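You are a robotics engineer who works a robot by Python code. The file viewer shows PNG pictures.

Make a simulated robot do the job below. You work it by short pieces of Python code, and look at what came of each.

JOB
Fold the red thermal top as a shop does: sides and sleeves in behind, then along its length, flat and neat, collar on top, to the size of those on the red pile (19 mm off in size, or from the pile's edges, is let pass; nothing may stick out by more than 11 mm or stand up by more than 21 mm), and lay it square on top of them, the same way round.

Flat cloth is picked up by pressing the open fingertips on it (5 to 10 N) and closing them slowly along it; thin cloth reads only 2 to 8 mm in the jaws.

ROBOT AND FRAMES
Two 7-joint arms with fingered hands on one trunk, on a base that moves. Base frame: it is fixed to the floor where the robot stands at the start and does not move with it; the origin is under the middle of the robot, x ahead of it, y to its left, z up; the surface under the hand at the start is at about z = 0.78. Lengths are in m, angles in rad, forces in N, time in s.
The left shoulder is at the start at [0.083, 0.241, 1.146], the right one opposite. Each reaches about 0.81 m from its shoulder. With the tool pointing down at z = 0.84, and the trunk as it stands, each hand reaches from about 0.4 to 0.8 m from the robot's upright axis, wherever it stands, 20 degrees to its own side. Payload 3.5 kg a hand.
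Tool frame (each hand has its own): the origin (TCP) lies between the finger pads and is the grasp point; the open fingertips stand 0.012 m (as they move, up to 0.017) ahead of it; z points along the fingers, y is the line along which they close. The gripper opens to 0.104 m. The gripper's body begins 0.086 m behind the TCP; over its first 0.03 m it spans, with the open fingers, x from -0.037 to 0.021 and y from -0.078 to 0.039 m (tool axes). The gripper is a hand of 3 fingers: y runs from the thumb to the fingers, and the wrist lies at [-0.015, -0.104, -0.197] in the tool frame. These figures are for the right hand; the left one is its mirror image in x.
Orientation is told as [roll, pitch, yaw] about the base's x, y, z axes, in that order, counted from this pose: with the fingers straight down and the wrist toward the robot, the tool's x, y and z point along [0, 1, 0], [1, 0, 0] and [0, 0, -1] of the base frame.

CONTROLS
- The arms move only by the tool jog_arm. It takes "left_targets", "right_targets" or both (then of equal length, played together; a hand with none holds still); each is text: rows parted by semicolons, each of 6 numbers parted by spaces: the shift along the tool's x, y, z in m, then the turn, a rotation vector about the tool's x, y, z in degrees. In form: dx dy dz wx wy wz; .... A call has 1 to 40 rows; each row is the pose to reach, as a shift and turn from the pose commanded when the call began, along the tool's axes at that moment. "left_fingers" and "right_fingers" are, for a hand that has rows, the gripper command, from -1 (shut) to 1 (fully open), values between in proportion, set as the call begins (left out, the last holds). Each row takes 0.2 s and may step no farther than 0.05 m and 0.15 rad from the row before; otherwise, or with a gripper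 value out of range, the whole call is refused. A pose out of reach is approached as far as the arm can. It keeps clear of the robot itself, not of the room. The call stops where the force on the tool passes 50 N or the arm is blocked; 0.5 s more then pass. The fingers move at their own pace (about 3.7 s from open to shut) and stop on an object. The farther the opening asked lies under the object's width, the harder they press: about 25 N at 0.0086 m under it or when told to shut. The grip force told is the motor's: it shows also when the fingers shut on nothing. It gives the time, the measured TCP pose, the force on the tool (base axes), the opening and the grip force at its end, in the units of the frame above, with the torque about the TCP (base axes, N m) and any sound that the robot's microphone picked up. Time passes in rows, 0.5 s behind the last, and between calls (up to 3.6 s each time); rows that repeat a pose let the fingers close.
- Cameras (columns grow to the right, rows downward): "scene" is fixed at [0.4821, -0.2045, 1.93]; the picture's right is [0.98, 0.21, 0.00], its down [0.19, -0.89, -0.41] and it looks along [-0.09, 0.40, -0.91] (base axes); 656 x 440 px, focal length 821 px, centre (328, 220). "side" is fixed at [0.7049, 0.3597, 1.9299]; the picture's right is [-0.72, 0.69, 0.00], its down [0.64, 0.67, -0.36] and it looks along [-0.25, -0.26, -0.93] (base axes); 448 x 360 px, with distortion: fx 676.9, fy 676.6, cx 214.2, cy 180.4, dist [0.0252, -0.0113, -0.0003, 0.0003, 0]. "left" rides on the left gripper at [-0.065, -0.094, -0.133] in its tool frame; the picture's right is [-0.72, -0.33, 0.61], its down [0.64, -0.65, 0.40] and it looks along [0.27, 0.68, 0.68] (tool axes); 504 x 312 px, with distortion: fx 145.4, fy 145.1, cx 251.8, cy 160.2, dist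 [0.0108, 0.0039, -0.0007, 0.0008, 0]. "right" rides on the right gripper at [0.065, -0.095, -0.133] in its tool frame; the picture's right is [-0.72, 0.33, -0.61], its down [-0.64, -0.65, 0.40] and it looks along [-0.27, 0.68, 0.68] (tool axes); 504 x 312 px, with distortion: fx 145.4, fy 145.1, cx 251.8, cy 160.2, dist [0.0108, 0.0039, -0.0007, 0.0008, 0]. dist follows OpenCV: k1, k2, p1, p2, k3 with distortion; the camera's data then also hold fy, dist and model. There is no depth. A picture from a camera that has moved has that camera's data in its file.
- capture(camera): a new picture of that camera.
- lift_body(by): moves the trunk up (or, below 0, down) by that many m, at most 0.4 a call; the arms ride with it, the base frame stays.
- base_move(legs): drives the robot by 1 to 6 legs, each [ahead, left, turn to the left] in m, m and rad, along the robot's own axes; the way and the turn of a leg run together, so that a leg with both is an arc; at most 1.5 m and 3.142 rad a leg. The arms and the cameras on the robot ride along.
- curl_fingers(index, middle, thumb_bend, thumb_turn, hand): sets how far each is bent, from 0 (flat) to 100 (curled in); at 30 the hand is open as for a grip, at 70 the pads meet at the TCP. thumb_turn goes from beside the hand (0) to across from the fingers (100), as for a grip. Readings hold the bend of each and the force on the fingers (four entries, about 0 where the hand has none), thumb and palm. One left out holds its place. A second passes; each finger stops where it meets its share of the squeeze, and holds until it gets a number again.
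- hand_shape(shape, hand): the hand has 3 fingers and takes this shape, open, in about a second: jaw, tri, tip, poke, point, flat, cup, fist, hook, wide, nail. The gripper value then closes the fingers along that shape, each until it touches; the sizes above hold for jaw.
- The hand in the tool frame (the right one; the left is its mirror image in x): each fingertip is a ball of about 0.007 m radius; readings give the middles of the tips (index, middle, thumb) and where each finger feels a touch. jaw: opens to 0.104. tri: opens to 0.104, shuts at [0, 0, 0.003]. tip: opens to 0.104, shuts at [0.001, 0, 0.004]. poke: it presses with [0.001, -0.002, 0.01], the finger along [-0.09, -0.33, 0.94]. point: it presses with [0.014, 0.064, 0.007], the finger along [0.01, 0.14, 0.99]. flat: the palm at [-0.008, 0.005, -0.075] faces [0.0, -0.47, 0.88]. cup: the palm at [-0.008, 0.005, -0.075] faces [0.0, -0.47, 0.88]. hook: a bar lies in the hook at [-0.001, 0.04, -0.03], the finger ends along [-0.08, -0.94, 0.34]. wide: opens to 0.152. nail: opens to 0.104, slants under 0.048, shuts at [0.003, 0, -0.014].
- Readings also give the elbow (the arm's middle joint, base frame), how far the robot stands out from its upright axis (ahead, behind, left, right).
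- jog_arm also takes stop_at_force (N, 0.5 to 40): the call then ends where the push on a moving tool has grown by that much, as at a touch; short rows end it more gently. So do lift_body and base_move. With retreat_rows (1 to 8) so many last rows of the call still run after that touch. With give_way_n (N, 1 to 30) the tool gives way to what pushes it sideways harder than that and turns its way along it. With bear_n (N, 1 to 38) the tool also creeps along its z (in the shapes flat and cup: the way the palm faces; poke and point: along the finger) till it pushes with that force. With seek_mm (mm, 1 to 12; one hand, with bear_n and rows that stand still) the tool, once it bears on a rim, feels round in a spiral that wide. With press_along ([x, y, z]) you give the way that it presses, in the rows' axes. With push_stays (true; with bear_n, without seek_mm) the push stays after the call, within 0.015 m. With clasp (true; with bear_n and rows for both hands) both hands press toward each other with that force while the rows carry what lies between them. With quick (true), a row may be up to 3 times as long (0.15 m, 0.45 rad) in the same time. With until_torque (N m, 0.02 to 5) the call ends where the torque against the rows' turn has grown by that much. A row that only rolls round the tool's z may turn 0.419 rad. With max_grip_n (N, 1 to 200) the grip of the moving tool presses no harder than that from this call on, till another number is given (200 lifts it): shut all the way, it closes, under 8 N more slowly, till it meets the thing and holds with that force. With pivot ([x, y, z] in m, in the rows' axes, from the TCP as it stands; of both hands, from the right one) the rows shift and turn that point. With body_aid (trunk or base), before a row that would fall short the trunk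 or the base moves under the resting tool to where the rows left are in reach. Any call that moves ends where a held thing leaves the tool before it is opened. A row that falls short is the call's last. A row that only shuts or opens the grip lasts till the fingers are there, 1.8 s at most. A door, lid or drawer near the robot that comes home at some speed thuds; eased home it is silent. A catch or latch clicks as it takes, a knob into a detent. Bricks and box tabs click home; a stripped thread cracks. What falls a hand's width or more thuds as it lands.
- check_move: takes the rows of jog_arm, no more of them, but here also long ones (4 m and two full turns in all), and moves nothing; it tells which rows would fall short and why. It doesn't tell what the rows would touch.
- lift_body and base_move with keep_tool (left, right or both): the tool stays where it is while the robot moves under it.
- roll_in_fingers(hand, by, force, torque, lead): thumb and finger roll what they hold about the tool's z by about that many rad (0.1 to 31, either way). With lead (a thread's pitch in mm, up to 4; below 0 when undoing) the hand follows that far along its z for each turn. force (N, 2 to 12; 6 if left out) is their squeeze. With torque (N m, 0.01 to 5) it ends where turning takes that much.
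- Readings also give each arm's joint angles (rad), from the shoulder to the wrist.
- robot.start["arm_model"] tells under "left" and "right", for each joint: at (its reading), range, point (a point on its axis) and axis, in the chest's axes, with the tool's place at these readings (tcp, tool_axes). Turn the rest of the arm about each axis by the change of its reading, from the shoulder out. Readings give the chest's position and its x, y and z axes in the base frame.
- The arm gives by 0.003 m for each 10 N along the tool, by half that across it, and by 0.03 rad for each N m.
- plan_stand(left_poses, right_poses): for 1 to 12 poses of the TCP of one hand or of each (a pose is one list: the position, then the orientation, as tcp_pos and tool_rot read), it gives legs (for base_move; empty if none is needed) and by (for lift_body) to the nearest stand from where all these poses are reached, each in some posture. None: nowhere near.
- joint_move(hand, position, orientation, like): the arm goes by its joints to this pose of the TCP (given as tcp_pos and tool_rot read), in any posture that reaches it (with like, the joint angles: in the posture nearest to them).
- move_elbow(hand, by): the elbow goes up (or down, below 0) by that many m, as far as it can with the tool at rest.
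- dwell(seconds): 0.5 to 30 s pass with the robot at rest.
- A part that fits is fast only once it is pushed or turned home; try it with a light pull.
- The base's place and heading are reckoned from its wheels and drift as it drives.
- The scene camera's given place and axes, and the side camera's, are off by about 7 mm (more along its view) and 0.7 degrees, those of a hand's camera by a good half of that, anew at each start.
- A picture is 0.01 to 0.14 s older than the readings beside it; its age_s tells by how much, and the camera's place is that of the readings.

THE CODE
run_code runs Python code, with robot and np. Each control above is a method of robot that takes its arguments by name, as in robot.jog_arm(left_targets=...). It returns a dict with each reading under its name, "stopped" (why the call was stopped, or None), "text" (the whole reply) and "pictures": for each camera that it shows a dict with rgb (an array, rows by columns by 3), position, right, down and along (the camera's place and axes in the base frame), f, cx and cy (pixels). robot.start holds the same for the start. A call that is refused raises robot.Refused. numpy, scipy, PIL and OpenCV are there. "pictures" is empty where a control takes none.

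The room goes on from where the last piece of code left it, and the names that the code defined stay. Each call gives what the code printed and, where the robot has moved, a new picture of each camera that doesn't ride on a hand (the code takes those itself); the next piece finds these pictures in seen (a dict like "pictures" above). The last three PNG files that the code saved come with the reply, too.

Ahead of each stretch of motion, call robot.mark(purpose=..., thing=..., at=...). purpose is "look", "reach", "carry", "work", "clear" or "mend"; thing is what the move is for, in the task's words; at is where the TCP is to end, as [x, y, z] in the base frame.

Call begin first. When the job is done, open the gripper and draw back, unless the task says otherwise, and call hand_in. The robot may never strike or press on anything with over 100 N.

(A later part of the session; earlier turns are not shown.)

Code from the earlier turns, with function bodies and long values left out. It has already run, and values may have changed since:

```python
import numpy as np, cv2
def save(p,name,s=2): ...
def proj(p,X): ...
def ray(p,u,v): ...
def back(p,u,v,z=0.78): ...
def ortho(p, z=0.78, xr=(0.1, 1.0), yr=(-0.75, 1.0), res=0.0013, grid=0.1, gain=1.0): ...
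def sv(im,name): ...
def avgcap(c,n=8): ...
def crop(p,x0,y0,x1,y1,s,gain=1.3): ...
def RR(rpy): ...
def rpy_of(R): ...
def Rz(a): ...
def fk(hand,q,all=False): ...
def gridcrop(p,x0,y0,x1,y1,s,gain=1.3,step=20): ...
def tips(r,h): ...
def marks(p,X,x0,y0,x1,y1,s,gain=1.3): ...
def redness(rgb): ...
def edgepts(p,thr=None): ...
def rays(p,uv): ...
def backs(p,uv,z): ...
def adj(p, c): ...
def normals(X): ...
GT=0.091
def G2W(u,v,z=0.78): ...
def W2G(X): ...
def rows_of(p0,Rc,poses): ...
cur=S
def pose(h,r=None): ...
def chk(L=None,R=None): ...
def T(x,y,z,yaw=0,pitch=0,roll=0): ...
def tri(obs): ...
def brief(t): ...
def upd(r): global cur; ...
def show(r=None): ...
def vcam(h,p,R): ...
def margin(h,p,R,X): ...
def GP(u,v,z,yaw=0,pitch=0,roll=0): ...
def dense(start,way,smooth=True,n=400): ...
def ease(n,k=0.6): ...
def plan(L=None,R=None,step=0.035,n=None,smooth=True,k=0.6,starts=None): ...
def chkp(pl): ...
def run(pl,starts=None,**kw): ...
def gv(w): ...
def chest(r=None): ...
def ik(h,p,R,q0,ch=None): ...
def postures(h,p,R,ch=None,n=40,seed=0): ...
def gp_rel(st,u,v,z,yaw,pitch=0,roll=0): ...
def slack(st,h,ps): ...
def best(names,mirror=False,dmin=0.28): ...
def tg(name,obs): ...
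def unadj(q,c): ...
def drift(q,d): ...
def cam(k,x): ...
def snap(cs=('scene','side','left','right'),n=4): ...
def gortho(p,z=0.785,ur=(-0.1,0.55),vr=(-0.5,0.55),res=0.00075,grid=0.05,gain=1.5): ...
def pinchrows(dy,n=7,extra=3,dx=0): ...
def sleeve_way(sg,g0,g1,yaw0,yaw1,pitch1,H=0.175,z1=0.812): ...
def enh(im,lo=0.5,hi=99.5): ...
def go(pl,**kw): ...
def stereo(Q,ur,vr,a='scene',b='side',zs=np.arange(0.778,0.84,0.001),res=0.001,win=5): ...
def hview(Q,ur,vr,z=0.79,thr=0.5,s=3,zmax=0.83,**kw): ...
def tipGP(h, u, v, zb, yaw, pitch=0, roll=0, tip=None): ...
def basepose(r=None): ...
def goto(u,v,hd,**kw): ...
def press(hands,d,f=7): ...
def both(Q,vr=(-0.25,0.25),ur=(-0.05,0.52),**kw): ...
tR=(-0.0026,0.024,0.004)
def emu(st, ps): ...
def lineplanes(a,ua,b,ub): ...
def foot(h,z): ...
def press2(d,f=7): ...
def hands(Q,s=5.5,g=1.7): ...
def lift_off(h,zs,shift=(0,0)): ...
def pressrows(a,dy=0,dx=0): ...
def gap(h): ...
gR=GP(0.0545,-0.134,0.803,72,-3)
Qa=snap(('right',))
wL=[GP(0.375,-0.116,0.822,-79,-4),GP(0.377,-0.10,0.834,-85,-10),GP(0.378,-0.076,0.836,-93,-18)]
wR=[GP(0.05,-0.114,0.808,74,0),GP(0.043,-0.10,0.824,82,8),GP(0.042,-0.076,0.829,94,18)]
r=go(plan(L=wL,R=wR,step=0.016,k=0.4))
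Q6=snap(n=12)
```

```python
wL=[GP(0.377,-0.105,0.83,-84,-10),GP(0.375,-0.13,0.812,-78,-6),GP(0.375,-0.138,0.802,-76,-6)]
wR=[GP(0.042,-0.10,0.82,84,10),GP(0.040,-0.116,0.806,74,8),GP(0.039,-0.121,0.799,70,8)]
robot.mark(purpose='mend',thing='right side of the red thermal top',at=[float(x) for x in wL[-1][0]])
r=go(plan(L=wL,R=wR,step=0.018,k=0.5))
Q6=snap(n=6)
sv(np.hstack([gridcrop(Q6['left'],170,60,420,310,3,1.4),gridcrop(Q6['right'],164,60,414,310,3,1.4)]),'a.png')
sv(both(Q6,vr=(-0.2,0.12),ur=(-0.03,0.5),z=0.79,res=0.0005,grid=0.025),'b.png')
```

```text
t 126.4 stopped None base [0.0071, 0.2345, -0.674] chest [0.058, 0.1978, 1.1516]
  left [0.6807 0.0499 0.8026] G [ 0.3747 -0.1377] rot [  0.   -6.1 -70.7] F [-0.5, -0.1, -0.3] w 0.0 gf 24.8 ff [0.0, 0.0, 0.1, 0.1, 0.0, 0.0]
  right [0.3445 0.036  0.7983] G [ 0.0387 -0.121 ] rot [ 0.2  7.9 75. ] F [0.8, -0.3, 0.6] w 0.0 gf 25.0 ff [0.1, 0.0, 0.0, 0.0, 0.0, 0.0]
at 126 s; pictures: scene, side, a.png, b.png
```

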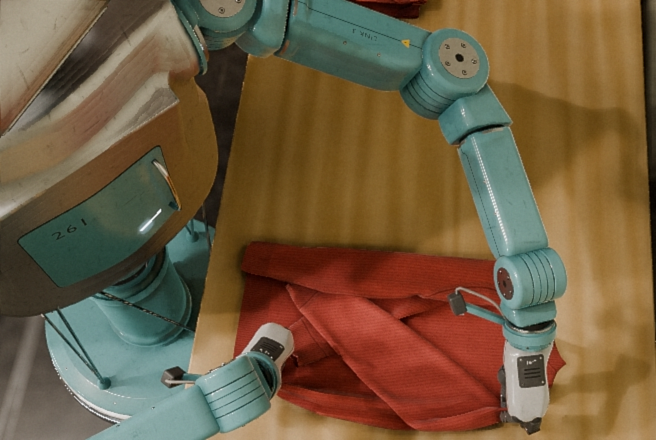

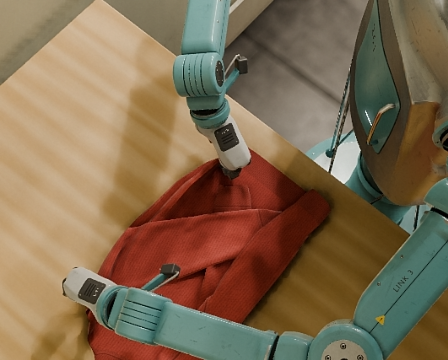

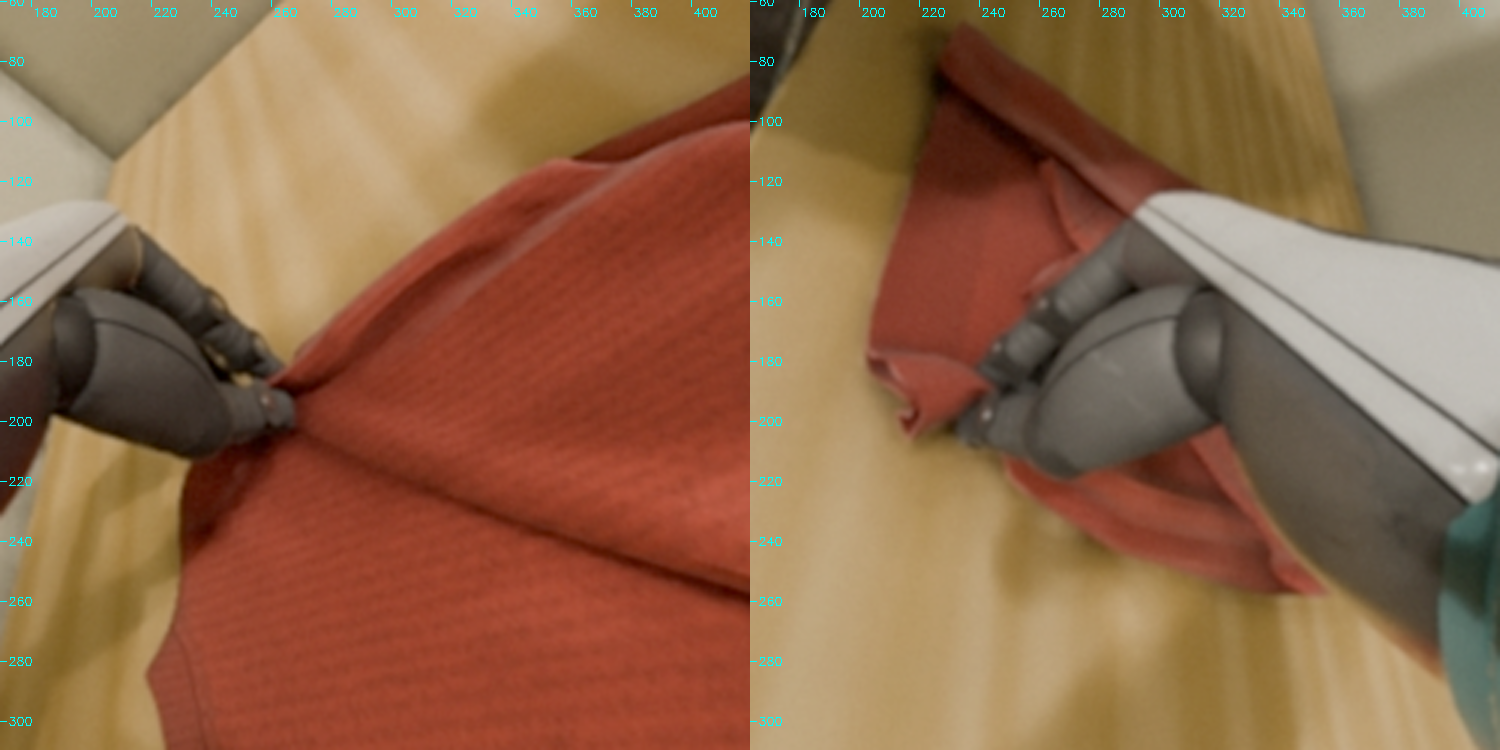

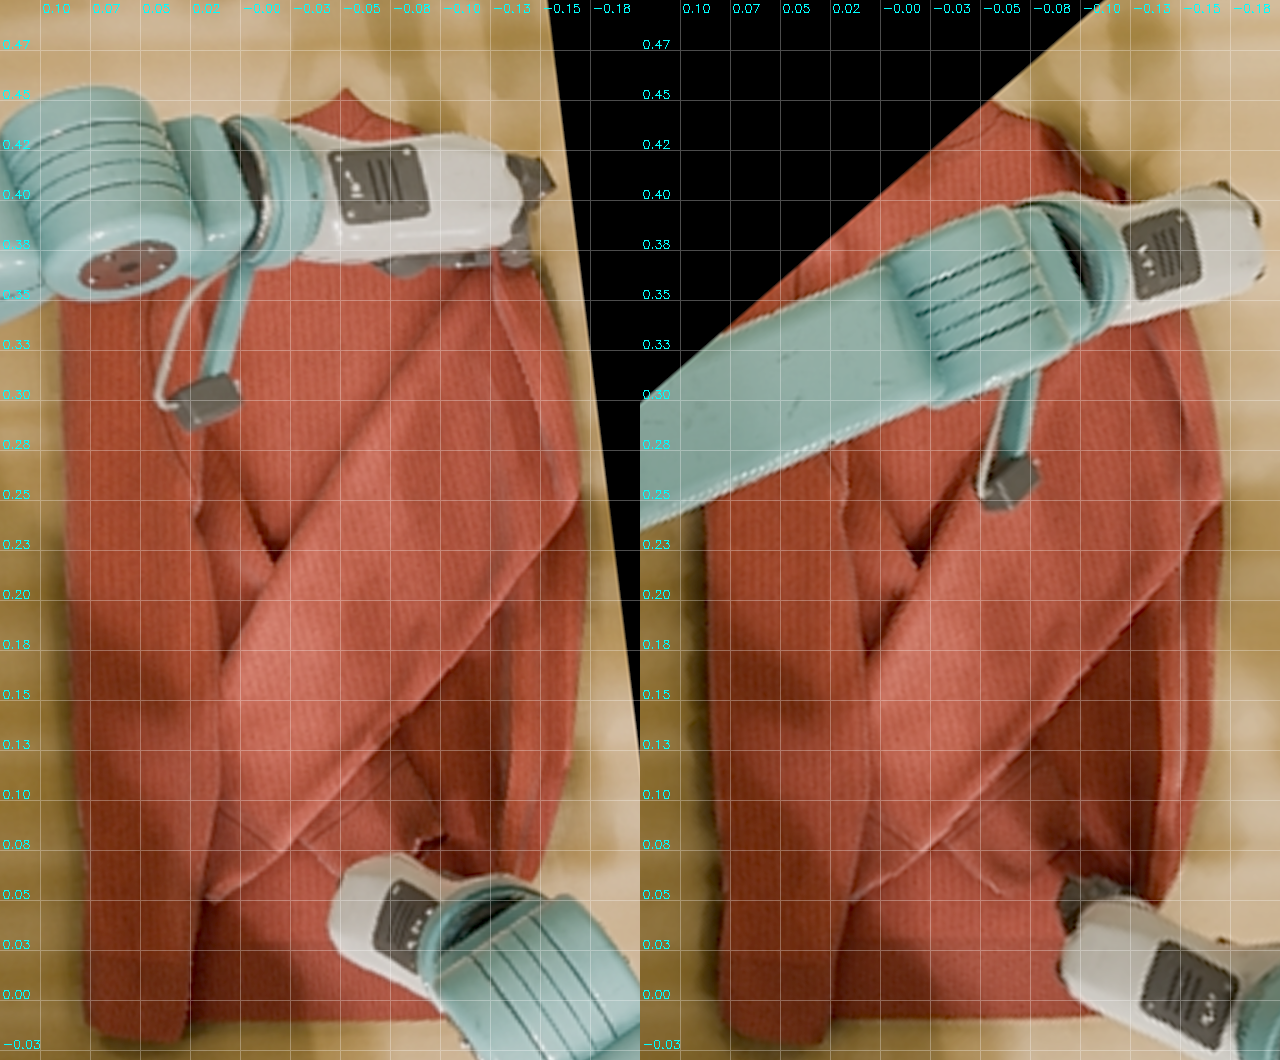

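```python
def slide(h,dirG,ds,zs):
    p,R=pose(h); d=Rz(GT)@np.r_[dirG,0]; d/=np.linalg.norm(d)
    return [(p+d*a+[0,0,z],R) for a,z in zip(ds,zs)]
ds=[0,0,0.002,0.008,0.018,0.03,0.042,0.054,0.066,0.076,0.082,0.084]
zs=[0,0,0.0005,0.001,0.001,0.001,0.001,0.001,0.001,0.004,0.016,0.035]
pl={'left':slide('left',(0.2,-1),[a*0.85 for a in ds],zs),'right':slide('right',(-0.42,-0.9),ds,zs)}
r=go(pl,left_fingers=gv(0.026),right_fingers=gv(0.03))
Q6=snap(n=8)
sv(np.hstack([gridcrop(Q6['left'],170,60,420,310,3,1.4),gridcrop(Q6['right'],164,60,414,310,3,1.4)]),'a.png')
sv(both(Q6,vr=(-0.23,0.11),ur=(-0.04,0.49),z=0.787,res=0.0005,grid=0.025),'b.png')
```

```text
t 130.2 stopped None base [0.007, 0.2346, -0.674] chest [0.058, 0.1978, 1.1516]
  left [ 0.7015 -0.0188  0.8368] G [ 0.3892 -0.208 ] rot [  0.1  -6.1 -70.7] F [0.0, -0.3, -0.3] w 0.0282 gf 0.0 ff [0.1, 0.0, 0.0, 0.0, 0.1, 0.0]
  right [ 0.3156 -0.0434  0.8333] G [ 0.0027 -0.1975] rot [ 0.1  7.9 75. ] F [0.1, -0.1, 0.9] w 0.0304 gf 0.2 ff [0.0, 0.1, 0.1, 0.1, 0.1, 0.1]
at 130 s; pictures: scene, side, a.png, b.png
```

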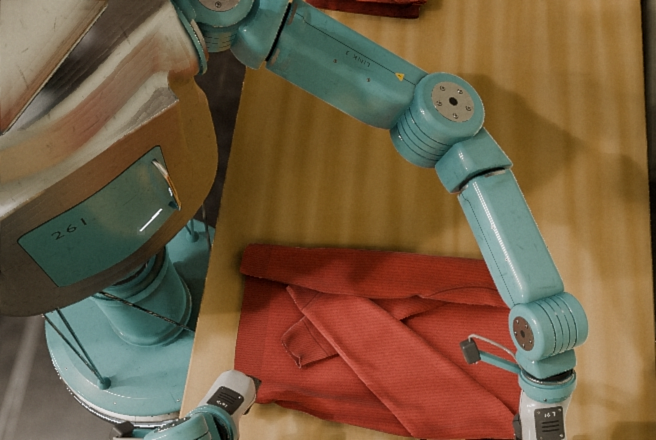

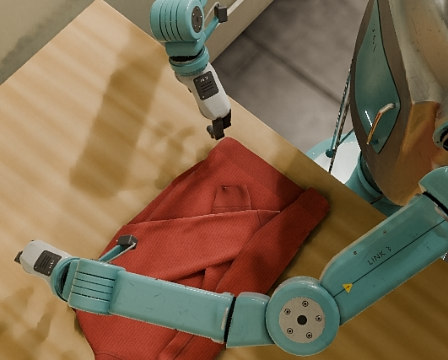

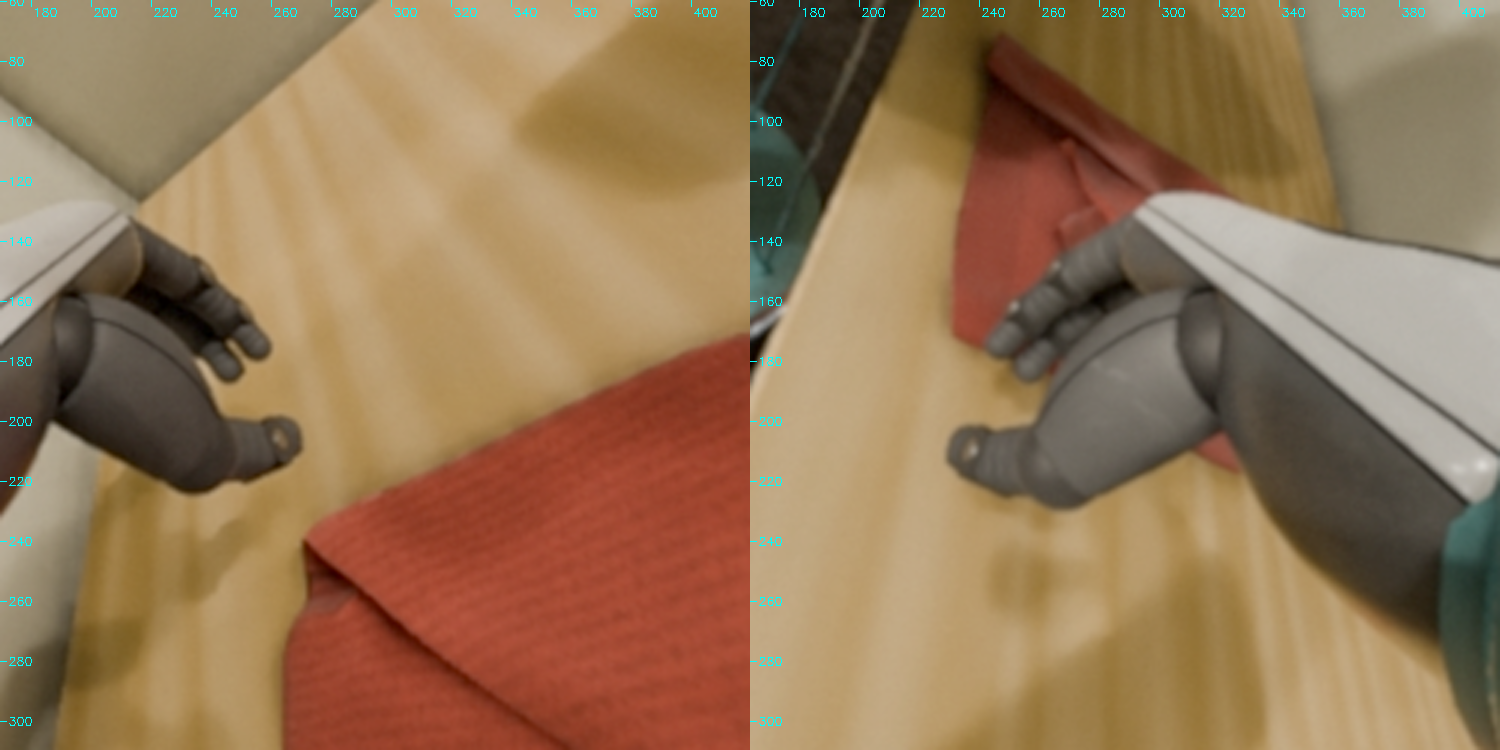

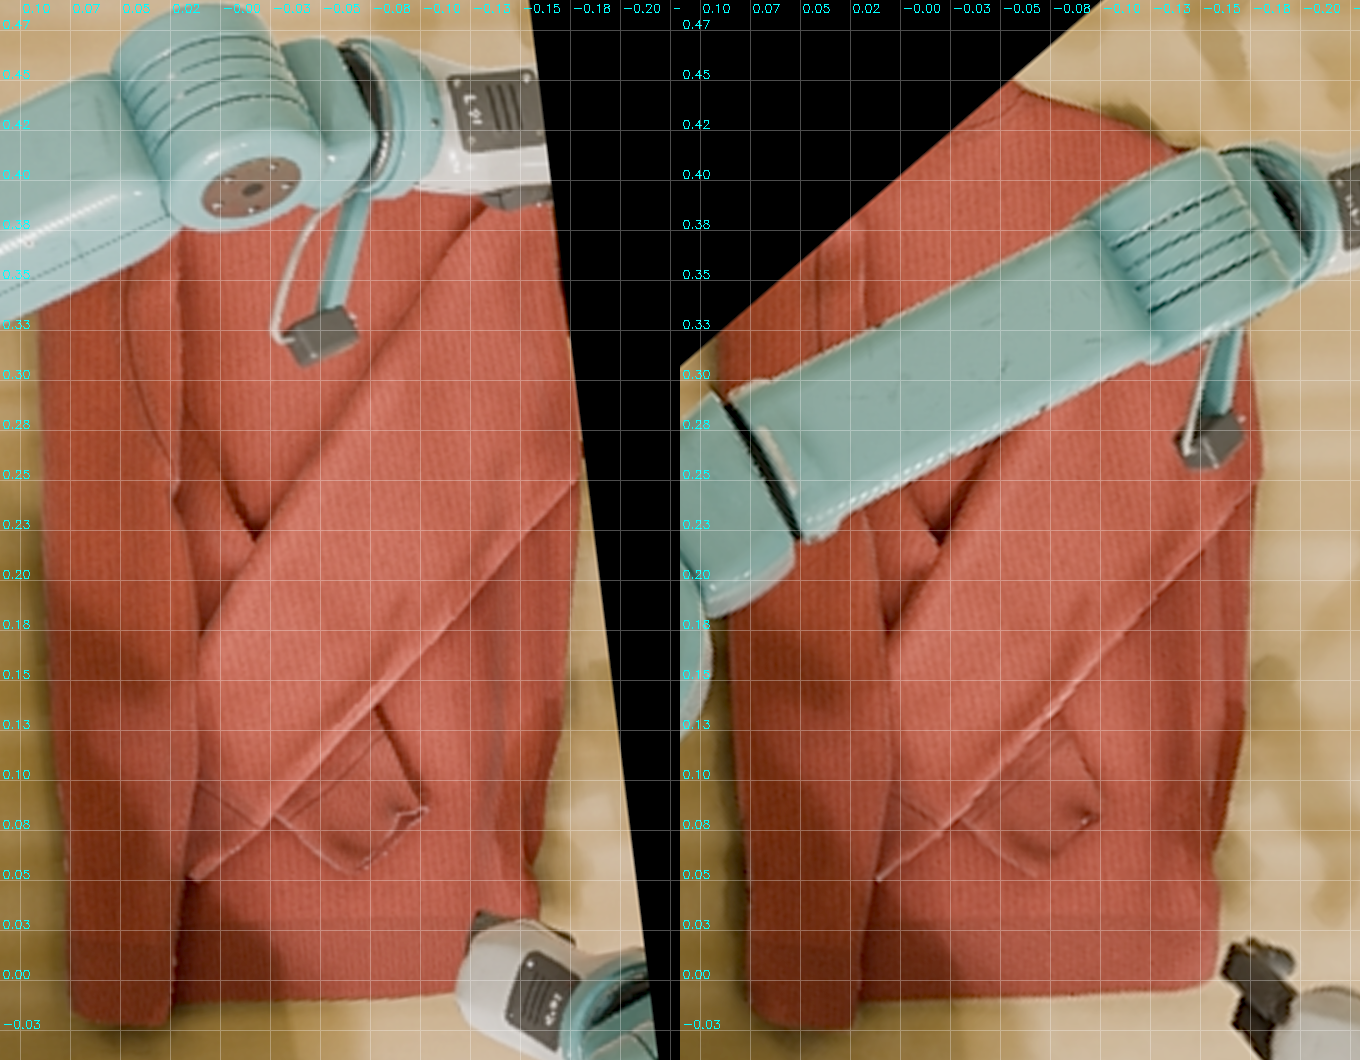

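```python
Q6=snap(n=14)
sv(hview(Q6,(-0.02,0.26),(-0.2,-0.06),s=3,zmax=0.81,zs=np.arange(0.778,0.82,0.001),win=3.5,z=0.79),'a.png')
sv(np.vstack([gridcrop(Q6['scene'],225,360,425,440,7,1.5),gridcrop(Q6['side'],110,125,310,235,7,1.5)]),'b.png')
sv(np.hstack([gridcrop(Q6['right'],215,130,345,240,6,1.4),gridcrop(Q6['left'],374,120,504,230,6,1.4)]),'c.png')
```

```text
at 130 s; pictures: a.png, b.png, c.png
```

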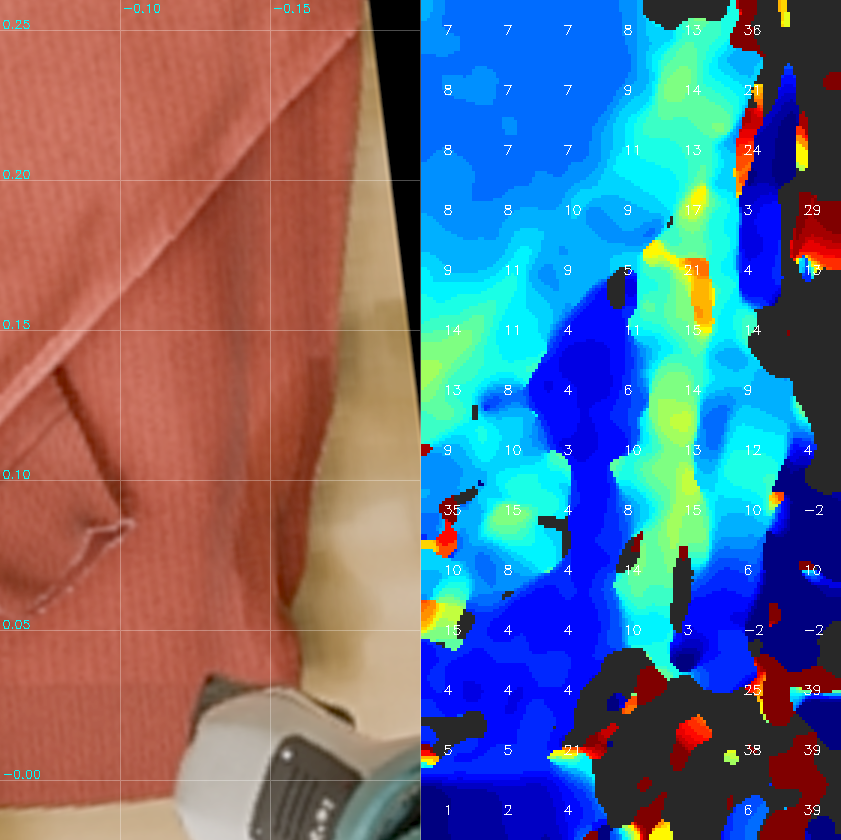

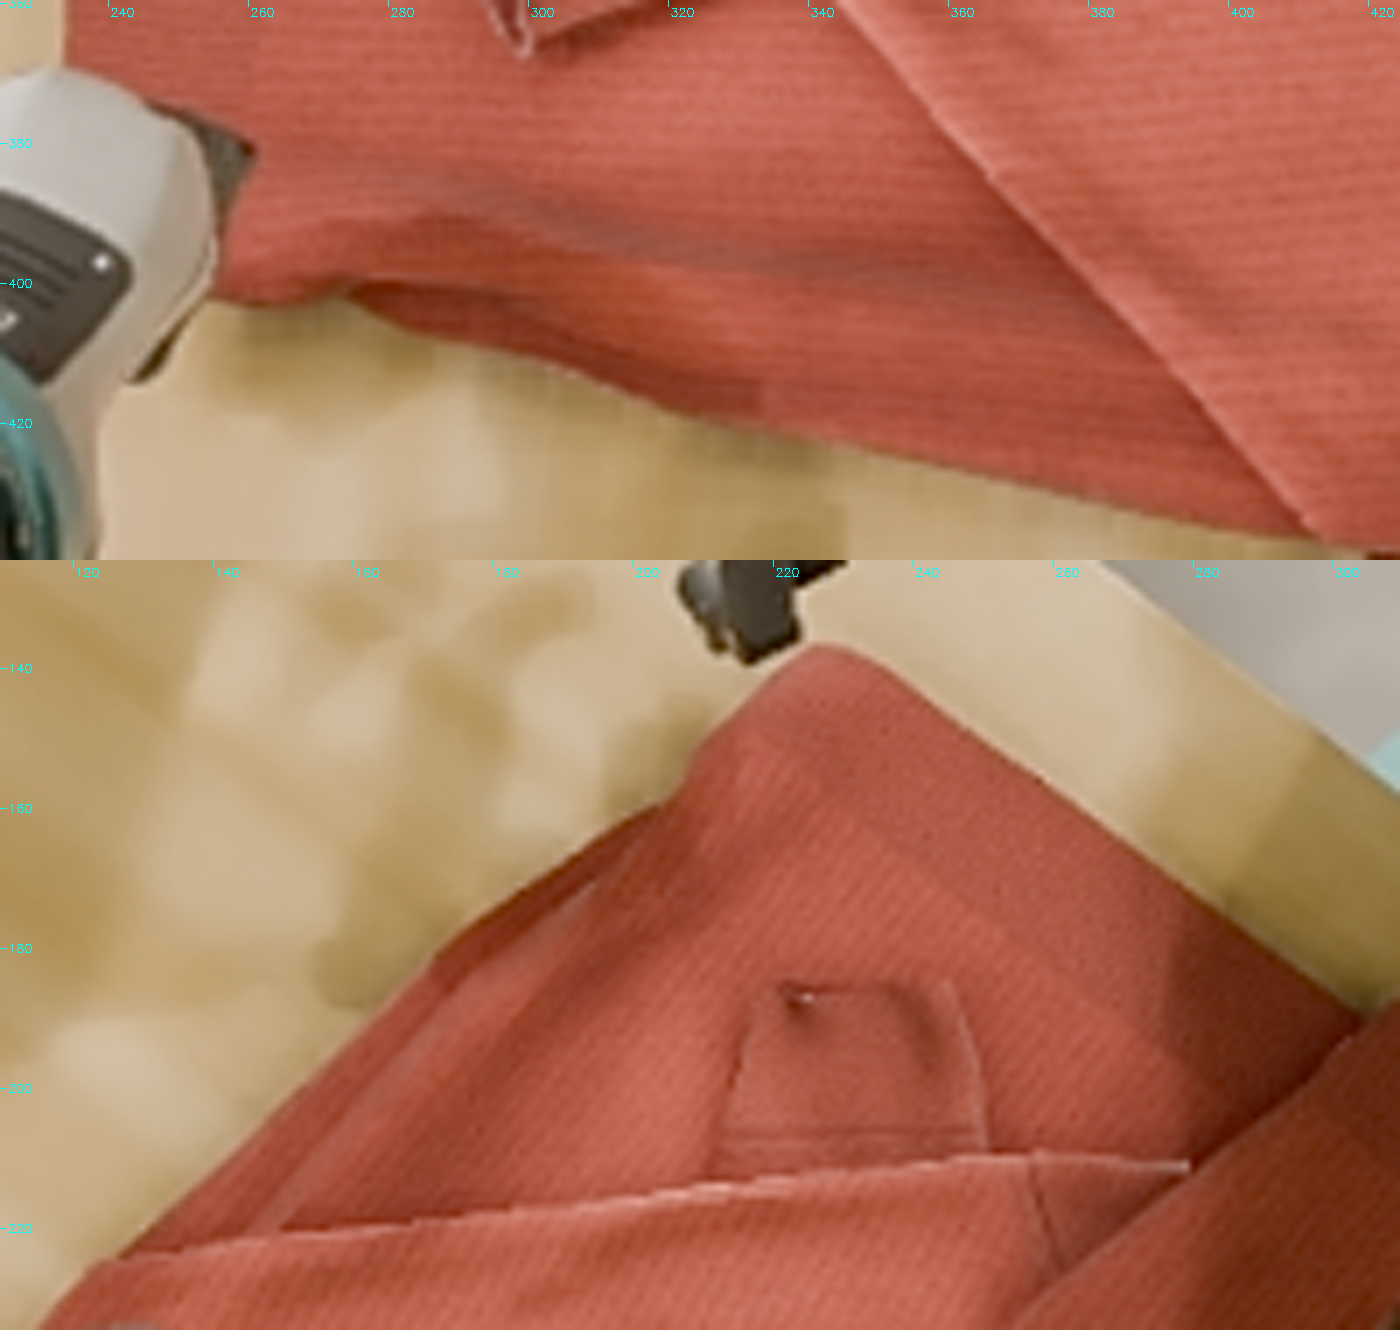

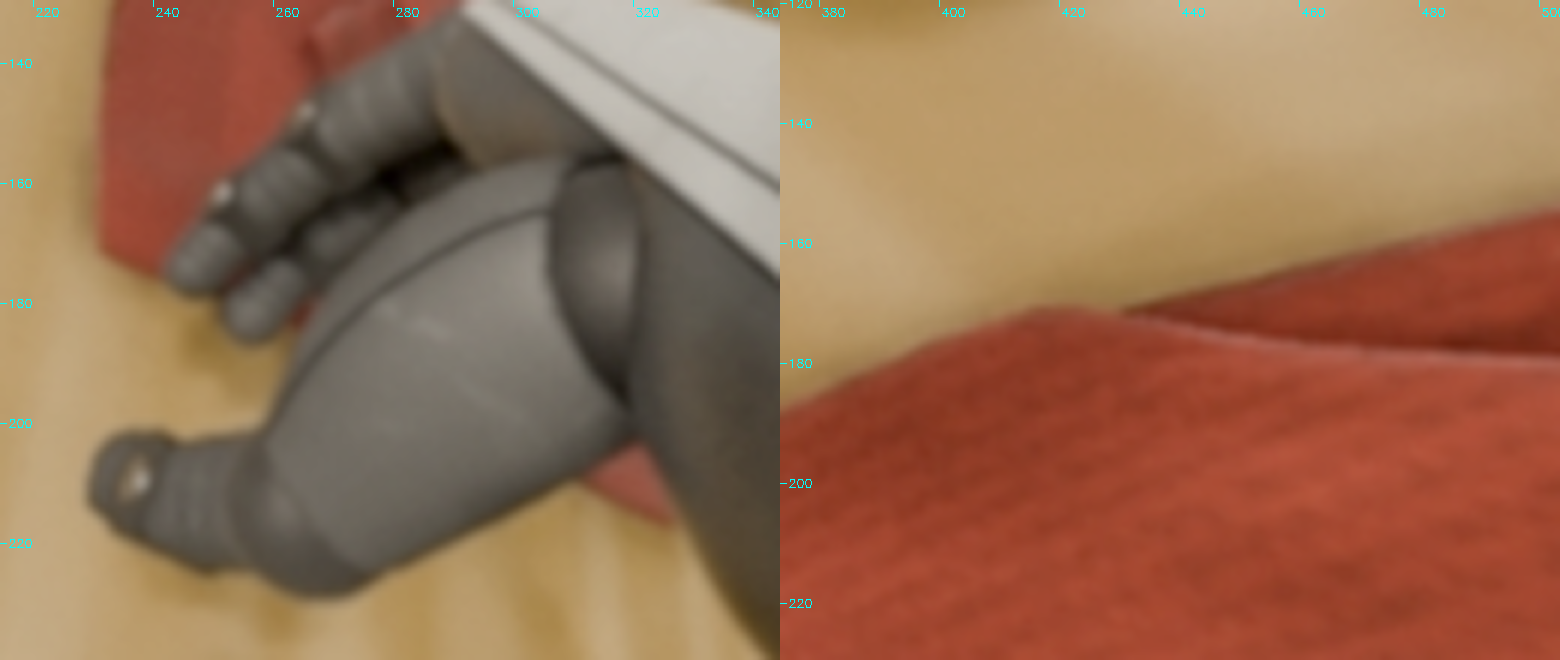

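```python
Ql=Q6['left']
w1=[tipGP('right',0.10,-0.15,0.845,55,18,tip=tR),tipGP('right',0.176,-0.120,0.812,48,25,tip=tR),tipGP('right',0.174,-0.122,0.791,48,25,tip=tR)]
w2=[tipGP('right',0.14,-0.139,0.7865,50,25,tip=tR),tipGP('right',0.112,-0.163,0.786,54,25,tip=tR),tipGP('right',0.092,-0.196,0.7865,58,23,tip=tR),tipGP('right',0.075,-0.205,0.805,62,15,tip=tR),GP(0.035,-0.17,0.835,70,0)]
a=plan(R=w1,step=0.035,k=0.5)['right']; b=plan(R=w2,step=0.017,k=0.2,starts={'right':w1[-1]})['right']
robot.mark(purpose='mend',thing='right side of the red thermal top (smooth it flat)',at=[float(x) for x in w2[-1][0]])
r=go({'right':a+b},right_fingers=gv(0.028))
Q6=snap(n=10)
sv(both(Q6,vr=(-0.23,0.11),ur=(-0.04,0.49),z=0.787,res=0.0005,grid=0.025),'b.png')
sv(np.hstack([gortho(Q6['left'],vr=(-0.22,-0.06),ur=(0.28,0.46),z=0.787,res=0.0003,grid=0.02),gortho(Q6['right'],vr=(-0.22,-0.06),ur=(-0.04,0.14),z=0.785,res=0.0003,grid=0.02)[:600]]),'a.png')
```

```text
t 134.9 stopped None base [0.0071, 0.2345, -0.674] chest [0.058, 0.1978, 1.1513]
  left [ 0.7014 -0.0188  0.8368] G [ 0.3891 -0.208 ] rot [  0.1  -6.1 -70.7] F [0.3, -0.2, 0.1] w 0.0282 gf 0.1 ff [0.1, 0.1, 0.1, 0.0, 0.1, 0.1]
  right [ 0.3453 -0.0125  0.8357] G [ 0.0351 -0.1694] rot [-0.3 -0.1 75.3] F [0.4, -0.6, -1.3] w 0.0285 gf 0.2 ff [0.0, 0.0, 0.0, 0.0, 0.1, 0.0]
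at 135 s; pictures: scene, side, b.png, a.png
```

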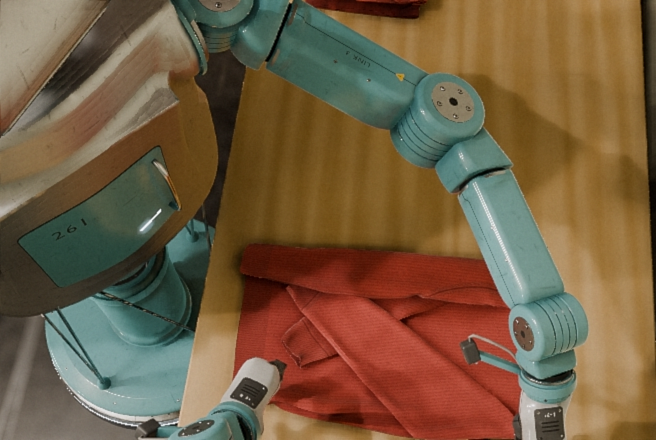

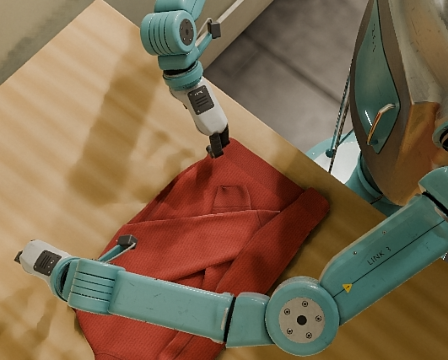

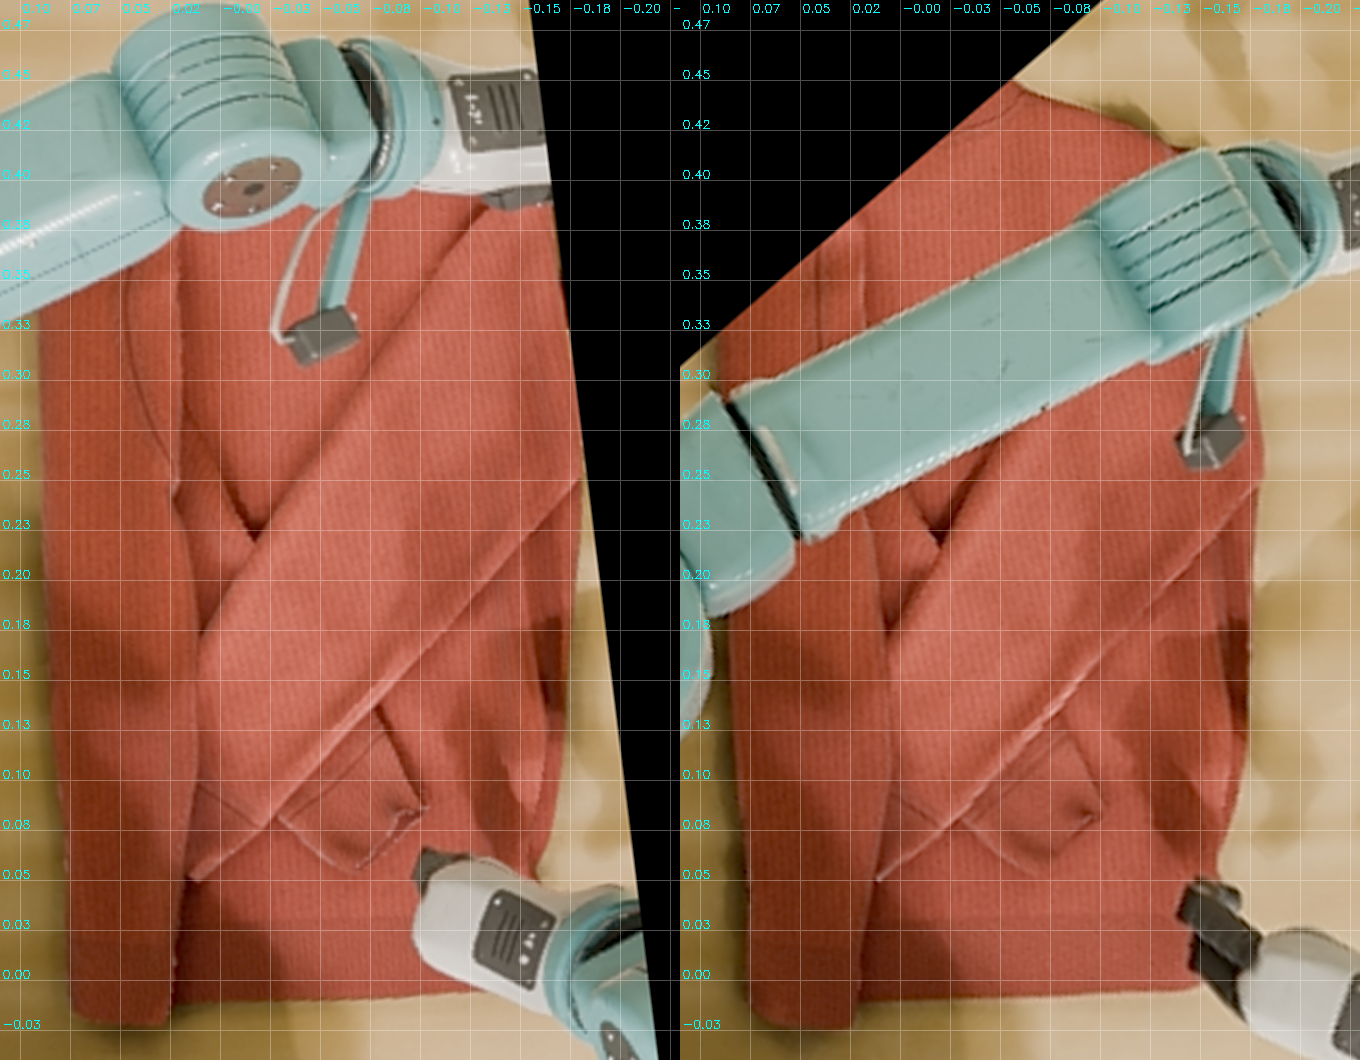

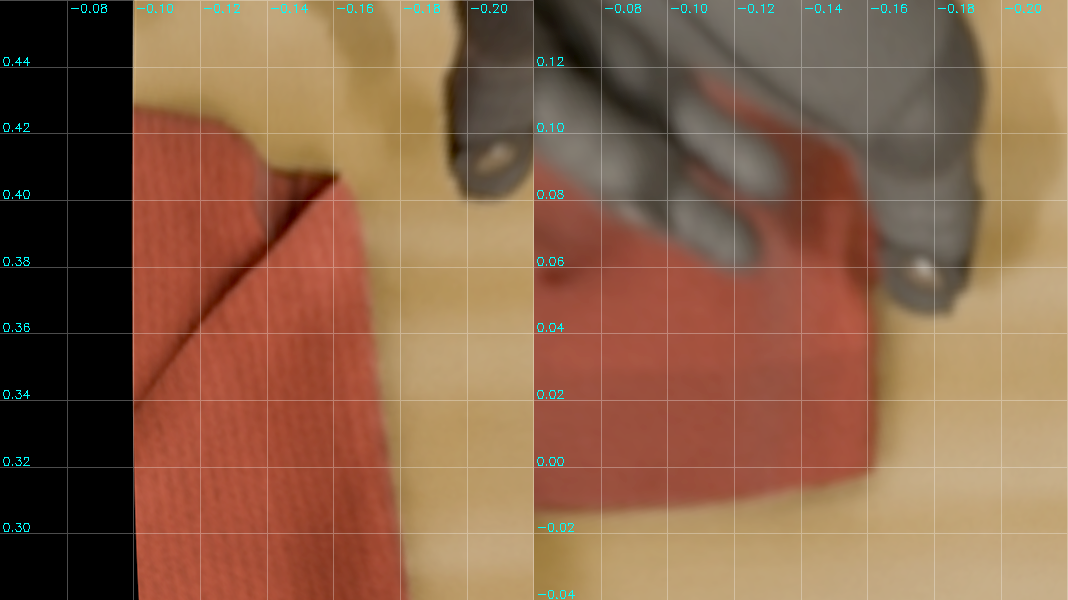

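```python
import inspect
show()
```

```text
t 134.9 stopped None base [0.0071, 0.2345, -0.674] chest [0.058, 0.1978, 1.1513]
  left [ 0.7014 -0.0188  0.8368] G [ 0.3891 -0.208 ] rot [  0.1  -6.1 -70.7] F [0.3, -0.2, 0.1] w 0.0282 gf 0.1 ff [0.1, 0.1, 0.1, 0.0, 0.1, 0.1]
  right [ 0.3453 -0.0125  0.8357] G [ 0.0351 -0.1694] rot [-0.3 -0.1 75.3] F [0.4, -0.6, -1.3] w 0.0285 gf 0.2 ff [0.0, 0.0, 0.0, 0.0, 0.1, 0.0]
at 135 s; pictures: none, as the robot has not moved
```

```python
Q=snap()
sv(both(Q,vr=(-0.27,0.16),ur=(-0.06,0.5),z=0.788,res=0.0007),'a.png')
sv(hview(Q,(-0.04,0.48),(-0.22,0.12),s=2),'b.png')
sv(hands(Q),'c.png')
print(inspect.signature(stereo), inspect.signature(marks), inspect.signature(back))
```

```text
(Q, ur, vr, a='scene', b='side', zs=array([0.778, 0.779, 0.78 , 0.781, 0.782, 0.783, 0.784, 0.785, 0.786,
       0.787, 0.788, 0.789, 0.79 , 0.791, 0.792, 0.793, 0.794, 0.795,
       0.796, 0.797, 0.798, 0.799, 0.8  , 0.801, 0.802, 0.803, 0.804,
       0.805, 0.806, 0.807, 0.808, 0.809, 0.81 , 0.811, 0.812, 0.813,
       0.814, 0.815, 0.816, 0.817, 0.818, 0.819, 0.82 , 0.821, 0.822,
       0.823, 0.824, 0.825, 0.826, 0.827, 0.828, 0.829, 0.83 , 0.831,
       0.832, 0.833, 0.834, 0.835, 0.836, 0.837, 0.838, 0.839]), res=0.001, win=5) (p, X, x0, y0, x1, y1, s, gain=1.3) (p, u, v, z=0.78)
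at 135 s; pictures: a.png, b.png, c.png
```

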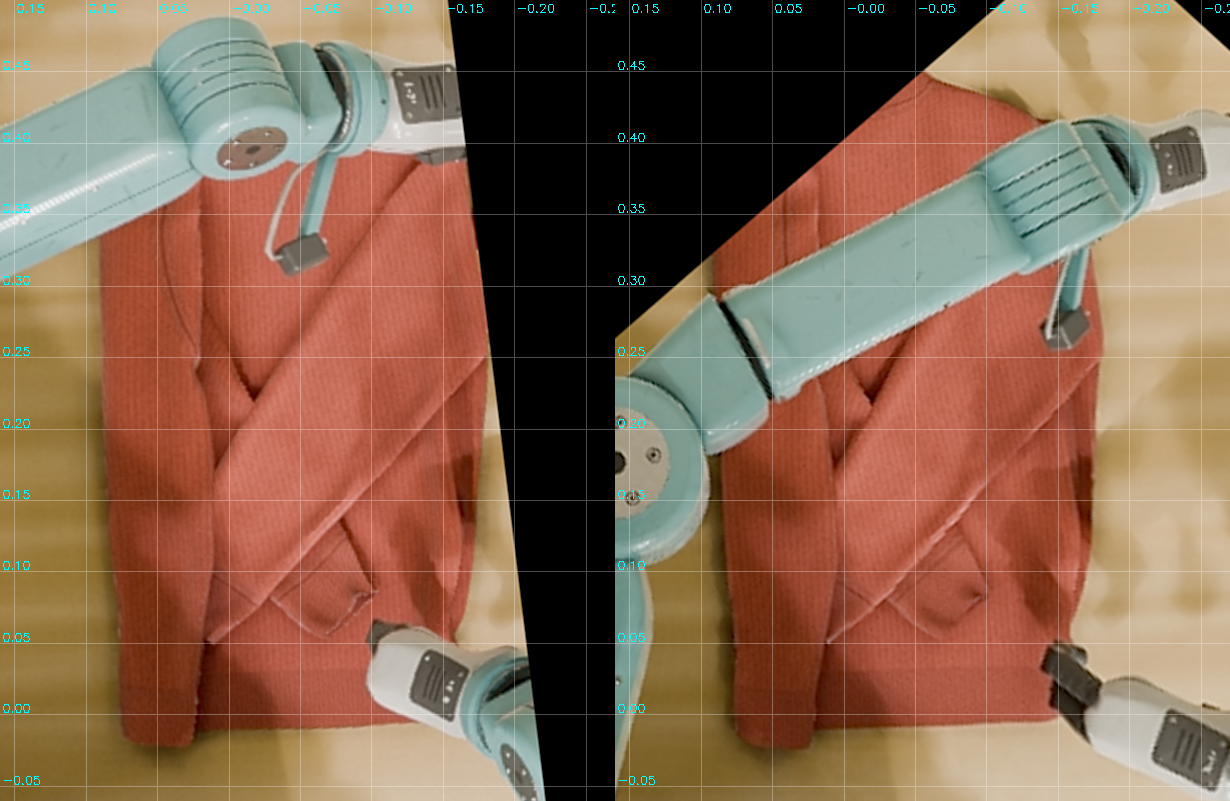

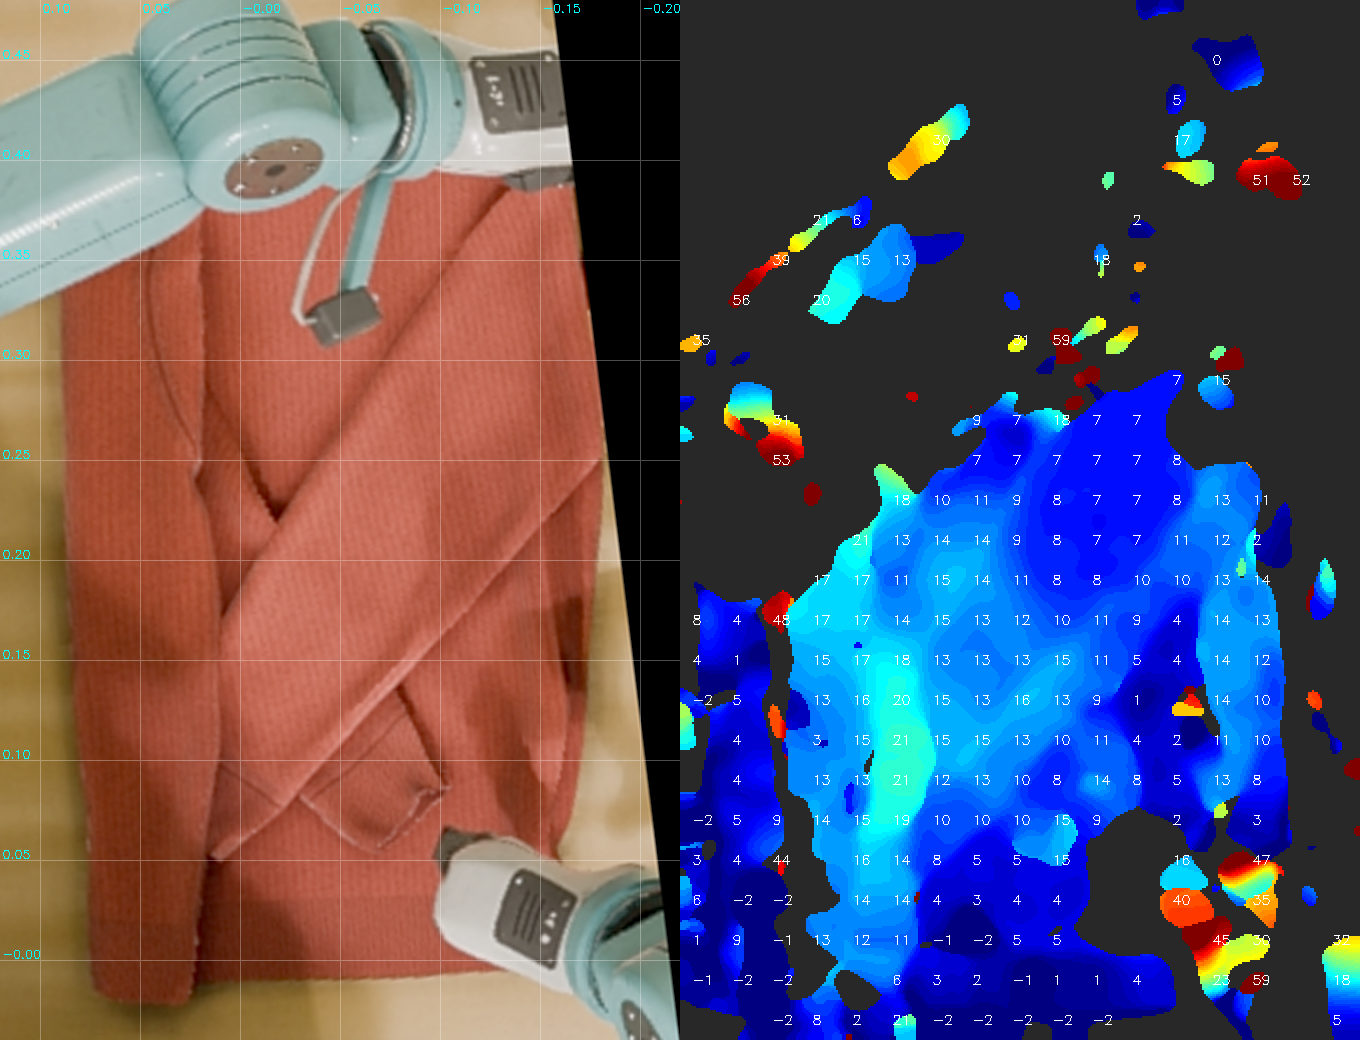

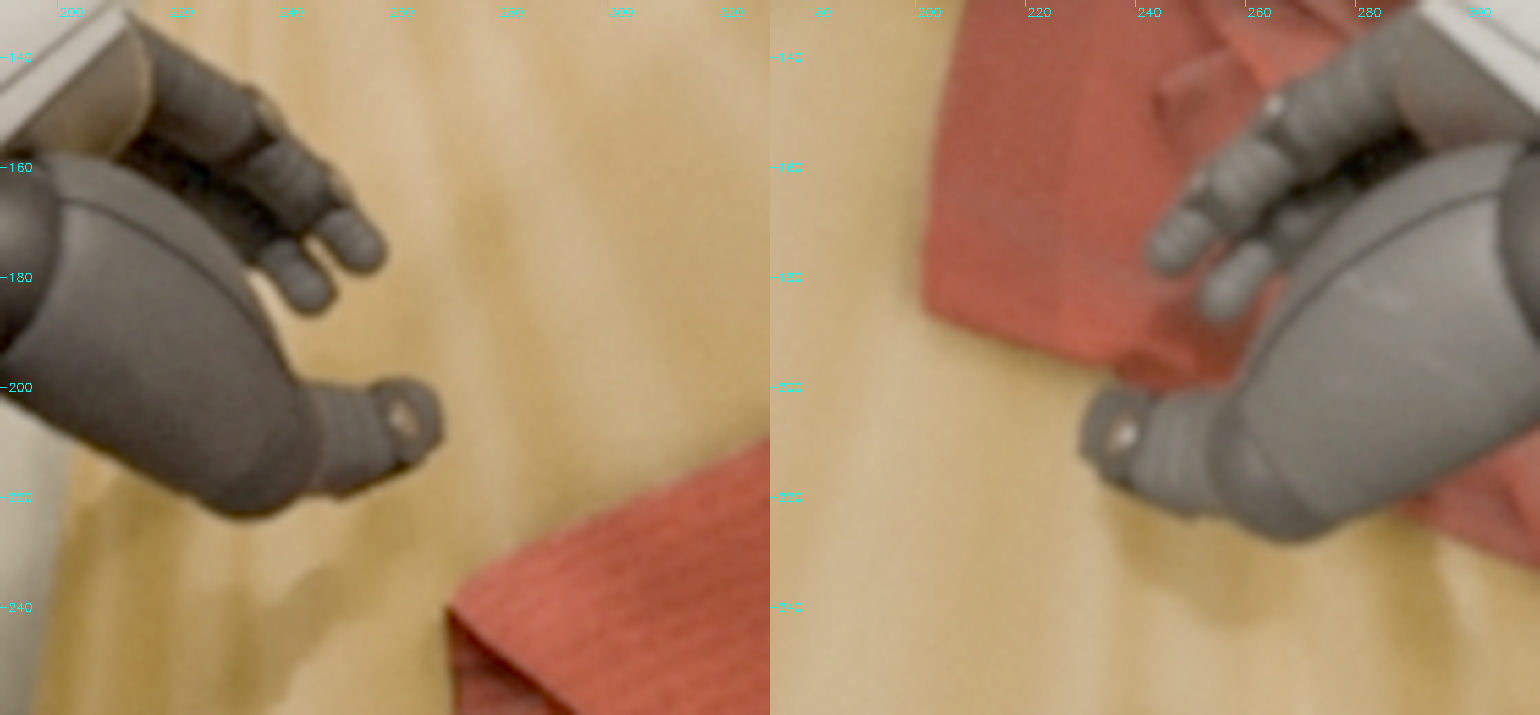

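```python
a=gortho(Q['right'],0.786,(-0.05,0.25),(-0.23,-0.03),0.0004,0.02,1.6)
b=gortho(Q['left'],0.786,(0.2,0.5),(-0.23,-0.03),0.0004,0.02,1.6)
sv(np.hstack([a,b]),'a.png')
sv(gridcrop(Q['right'],150,60,350,260,5,1.7),'b.png')
sv(gridcrop(Q['left'],200,170,420,312,5,1.7),'c.png')
print(W2G(tips(cur,'right')[:,:2][0]),[W2G(t).round(4) for t in tips(cur,'right')],[W2G(t).round(4) for t in tips(cur,'left')])
print(cur['right_fingertips'],cur['left_fingertips'])
```

```text
[ 0.03750571 -0.14771659] [array([ 0.0375, -0.1477]), array([ 0.0523, -0.1538]), array([ 0.0268, -0.1901])] [array([ 0.3882, -0.2291]), array([ 0.4052, -0.2246]), array([ 0.3838, -0.1888])]
[[0.0051, 0.0212, 0.0042], [-0.0109, 0.0205, 0.0037], [0.0007, -0.0223, 0.0026]] [[-0.006, 0.0199, 0.0045], [0.0116, 0.0197, 0.0042], [-0.0005, -0.0204, 0.0031]]
at 135 s; pictures: a.png, b.png, c.png
```

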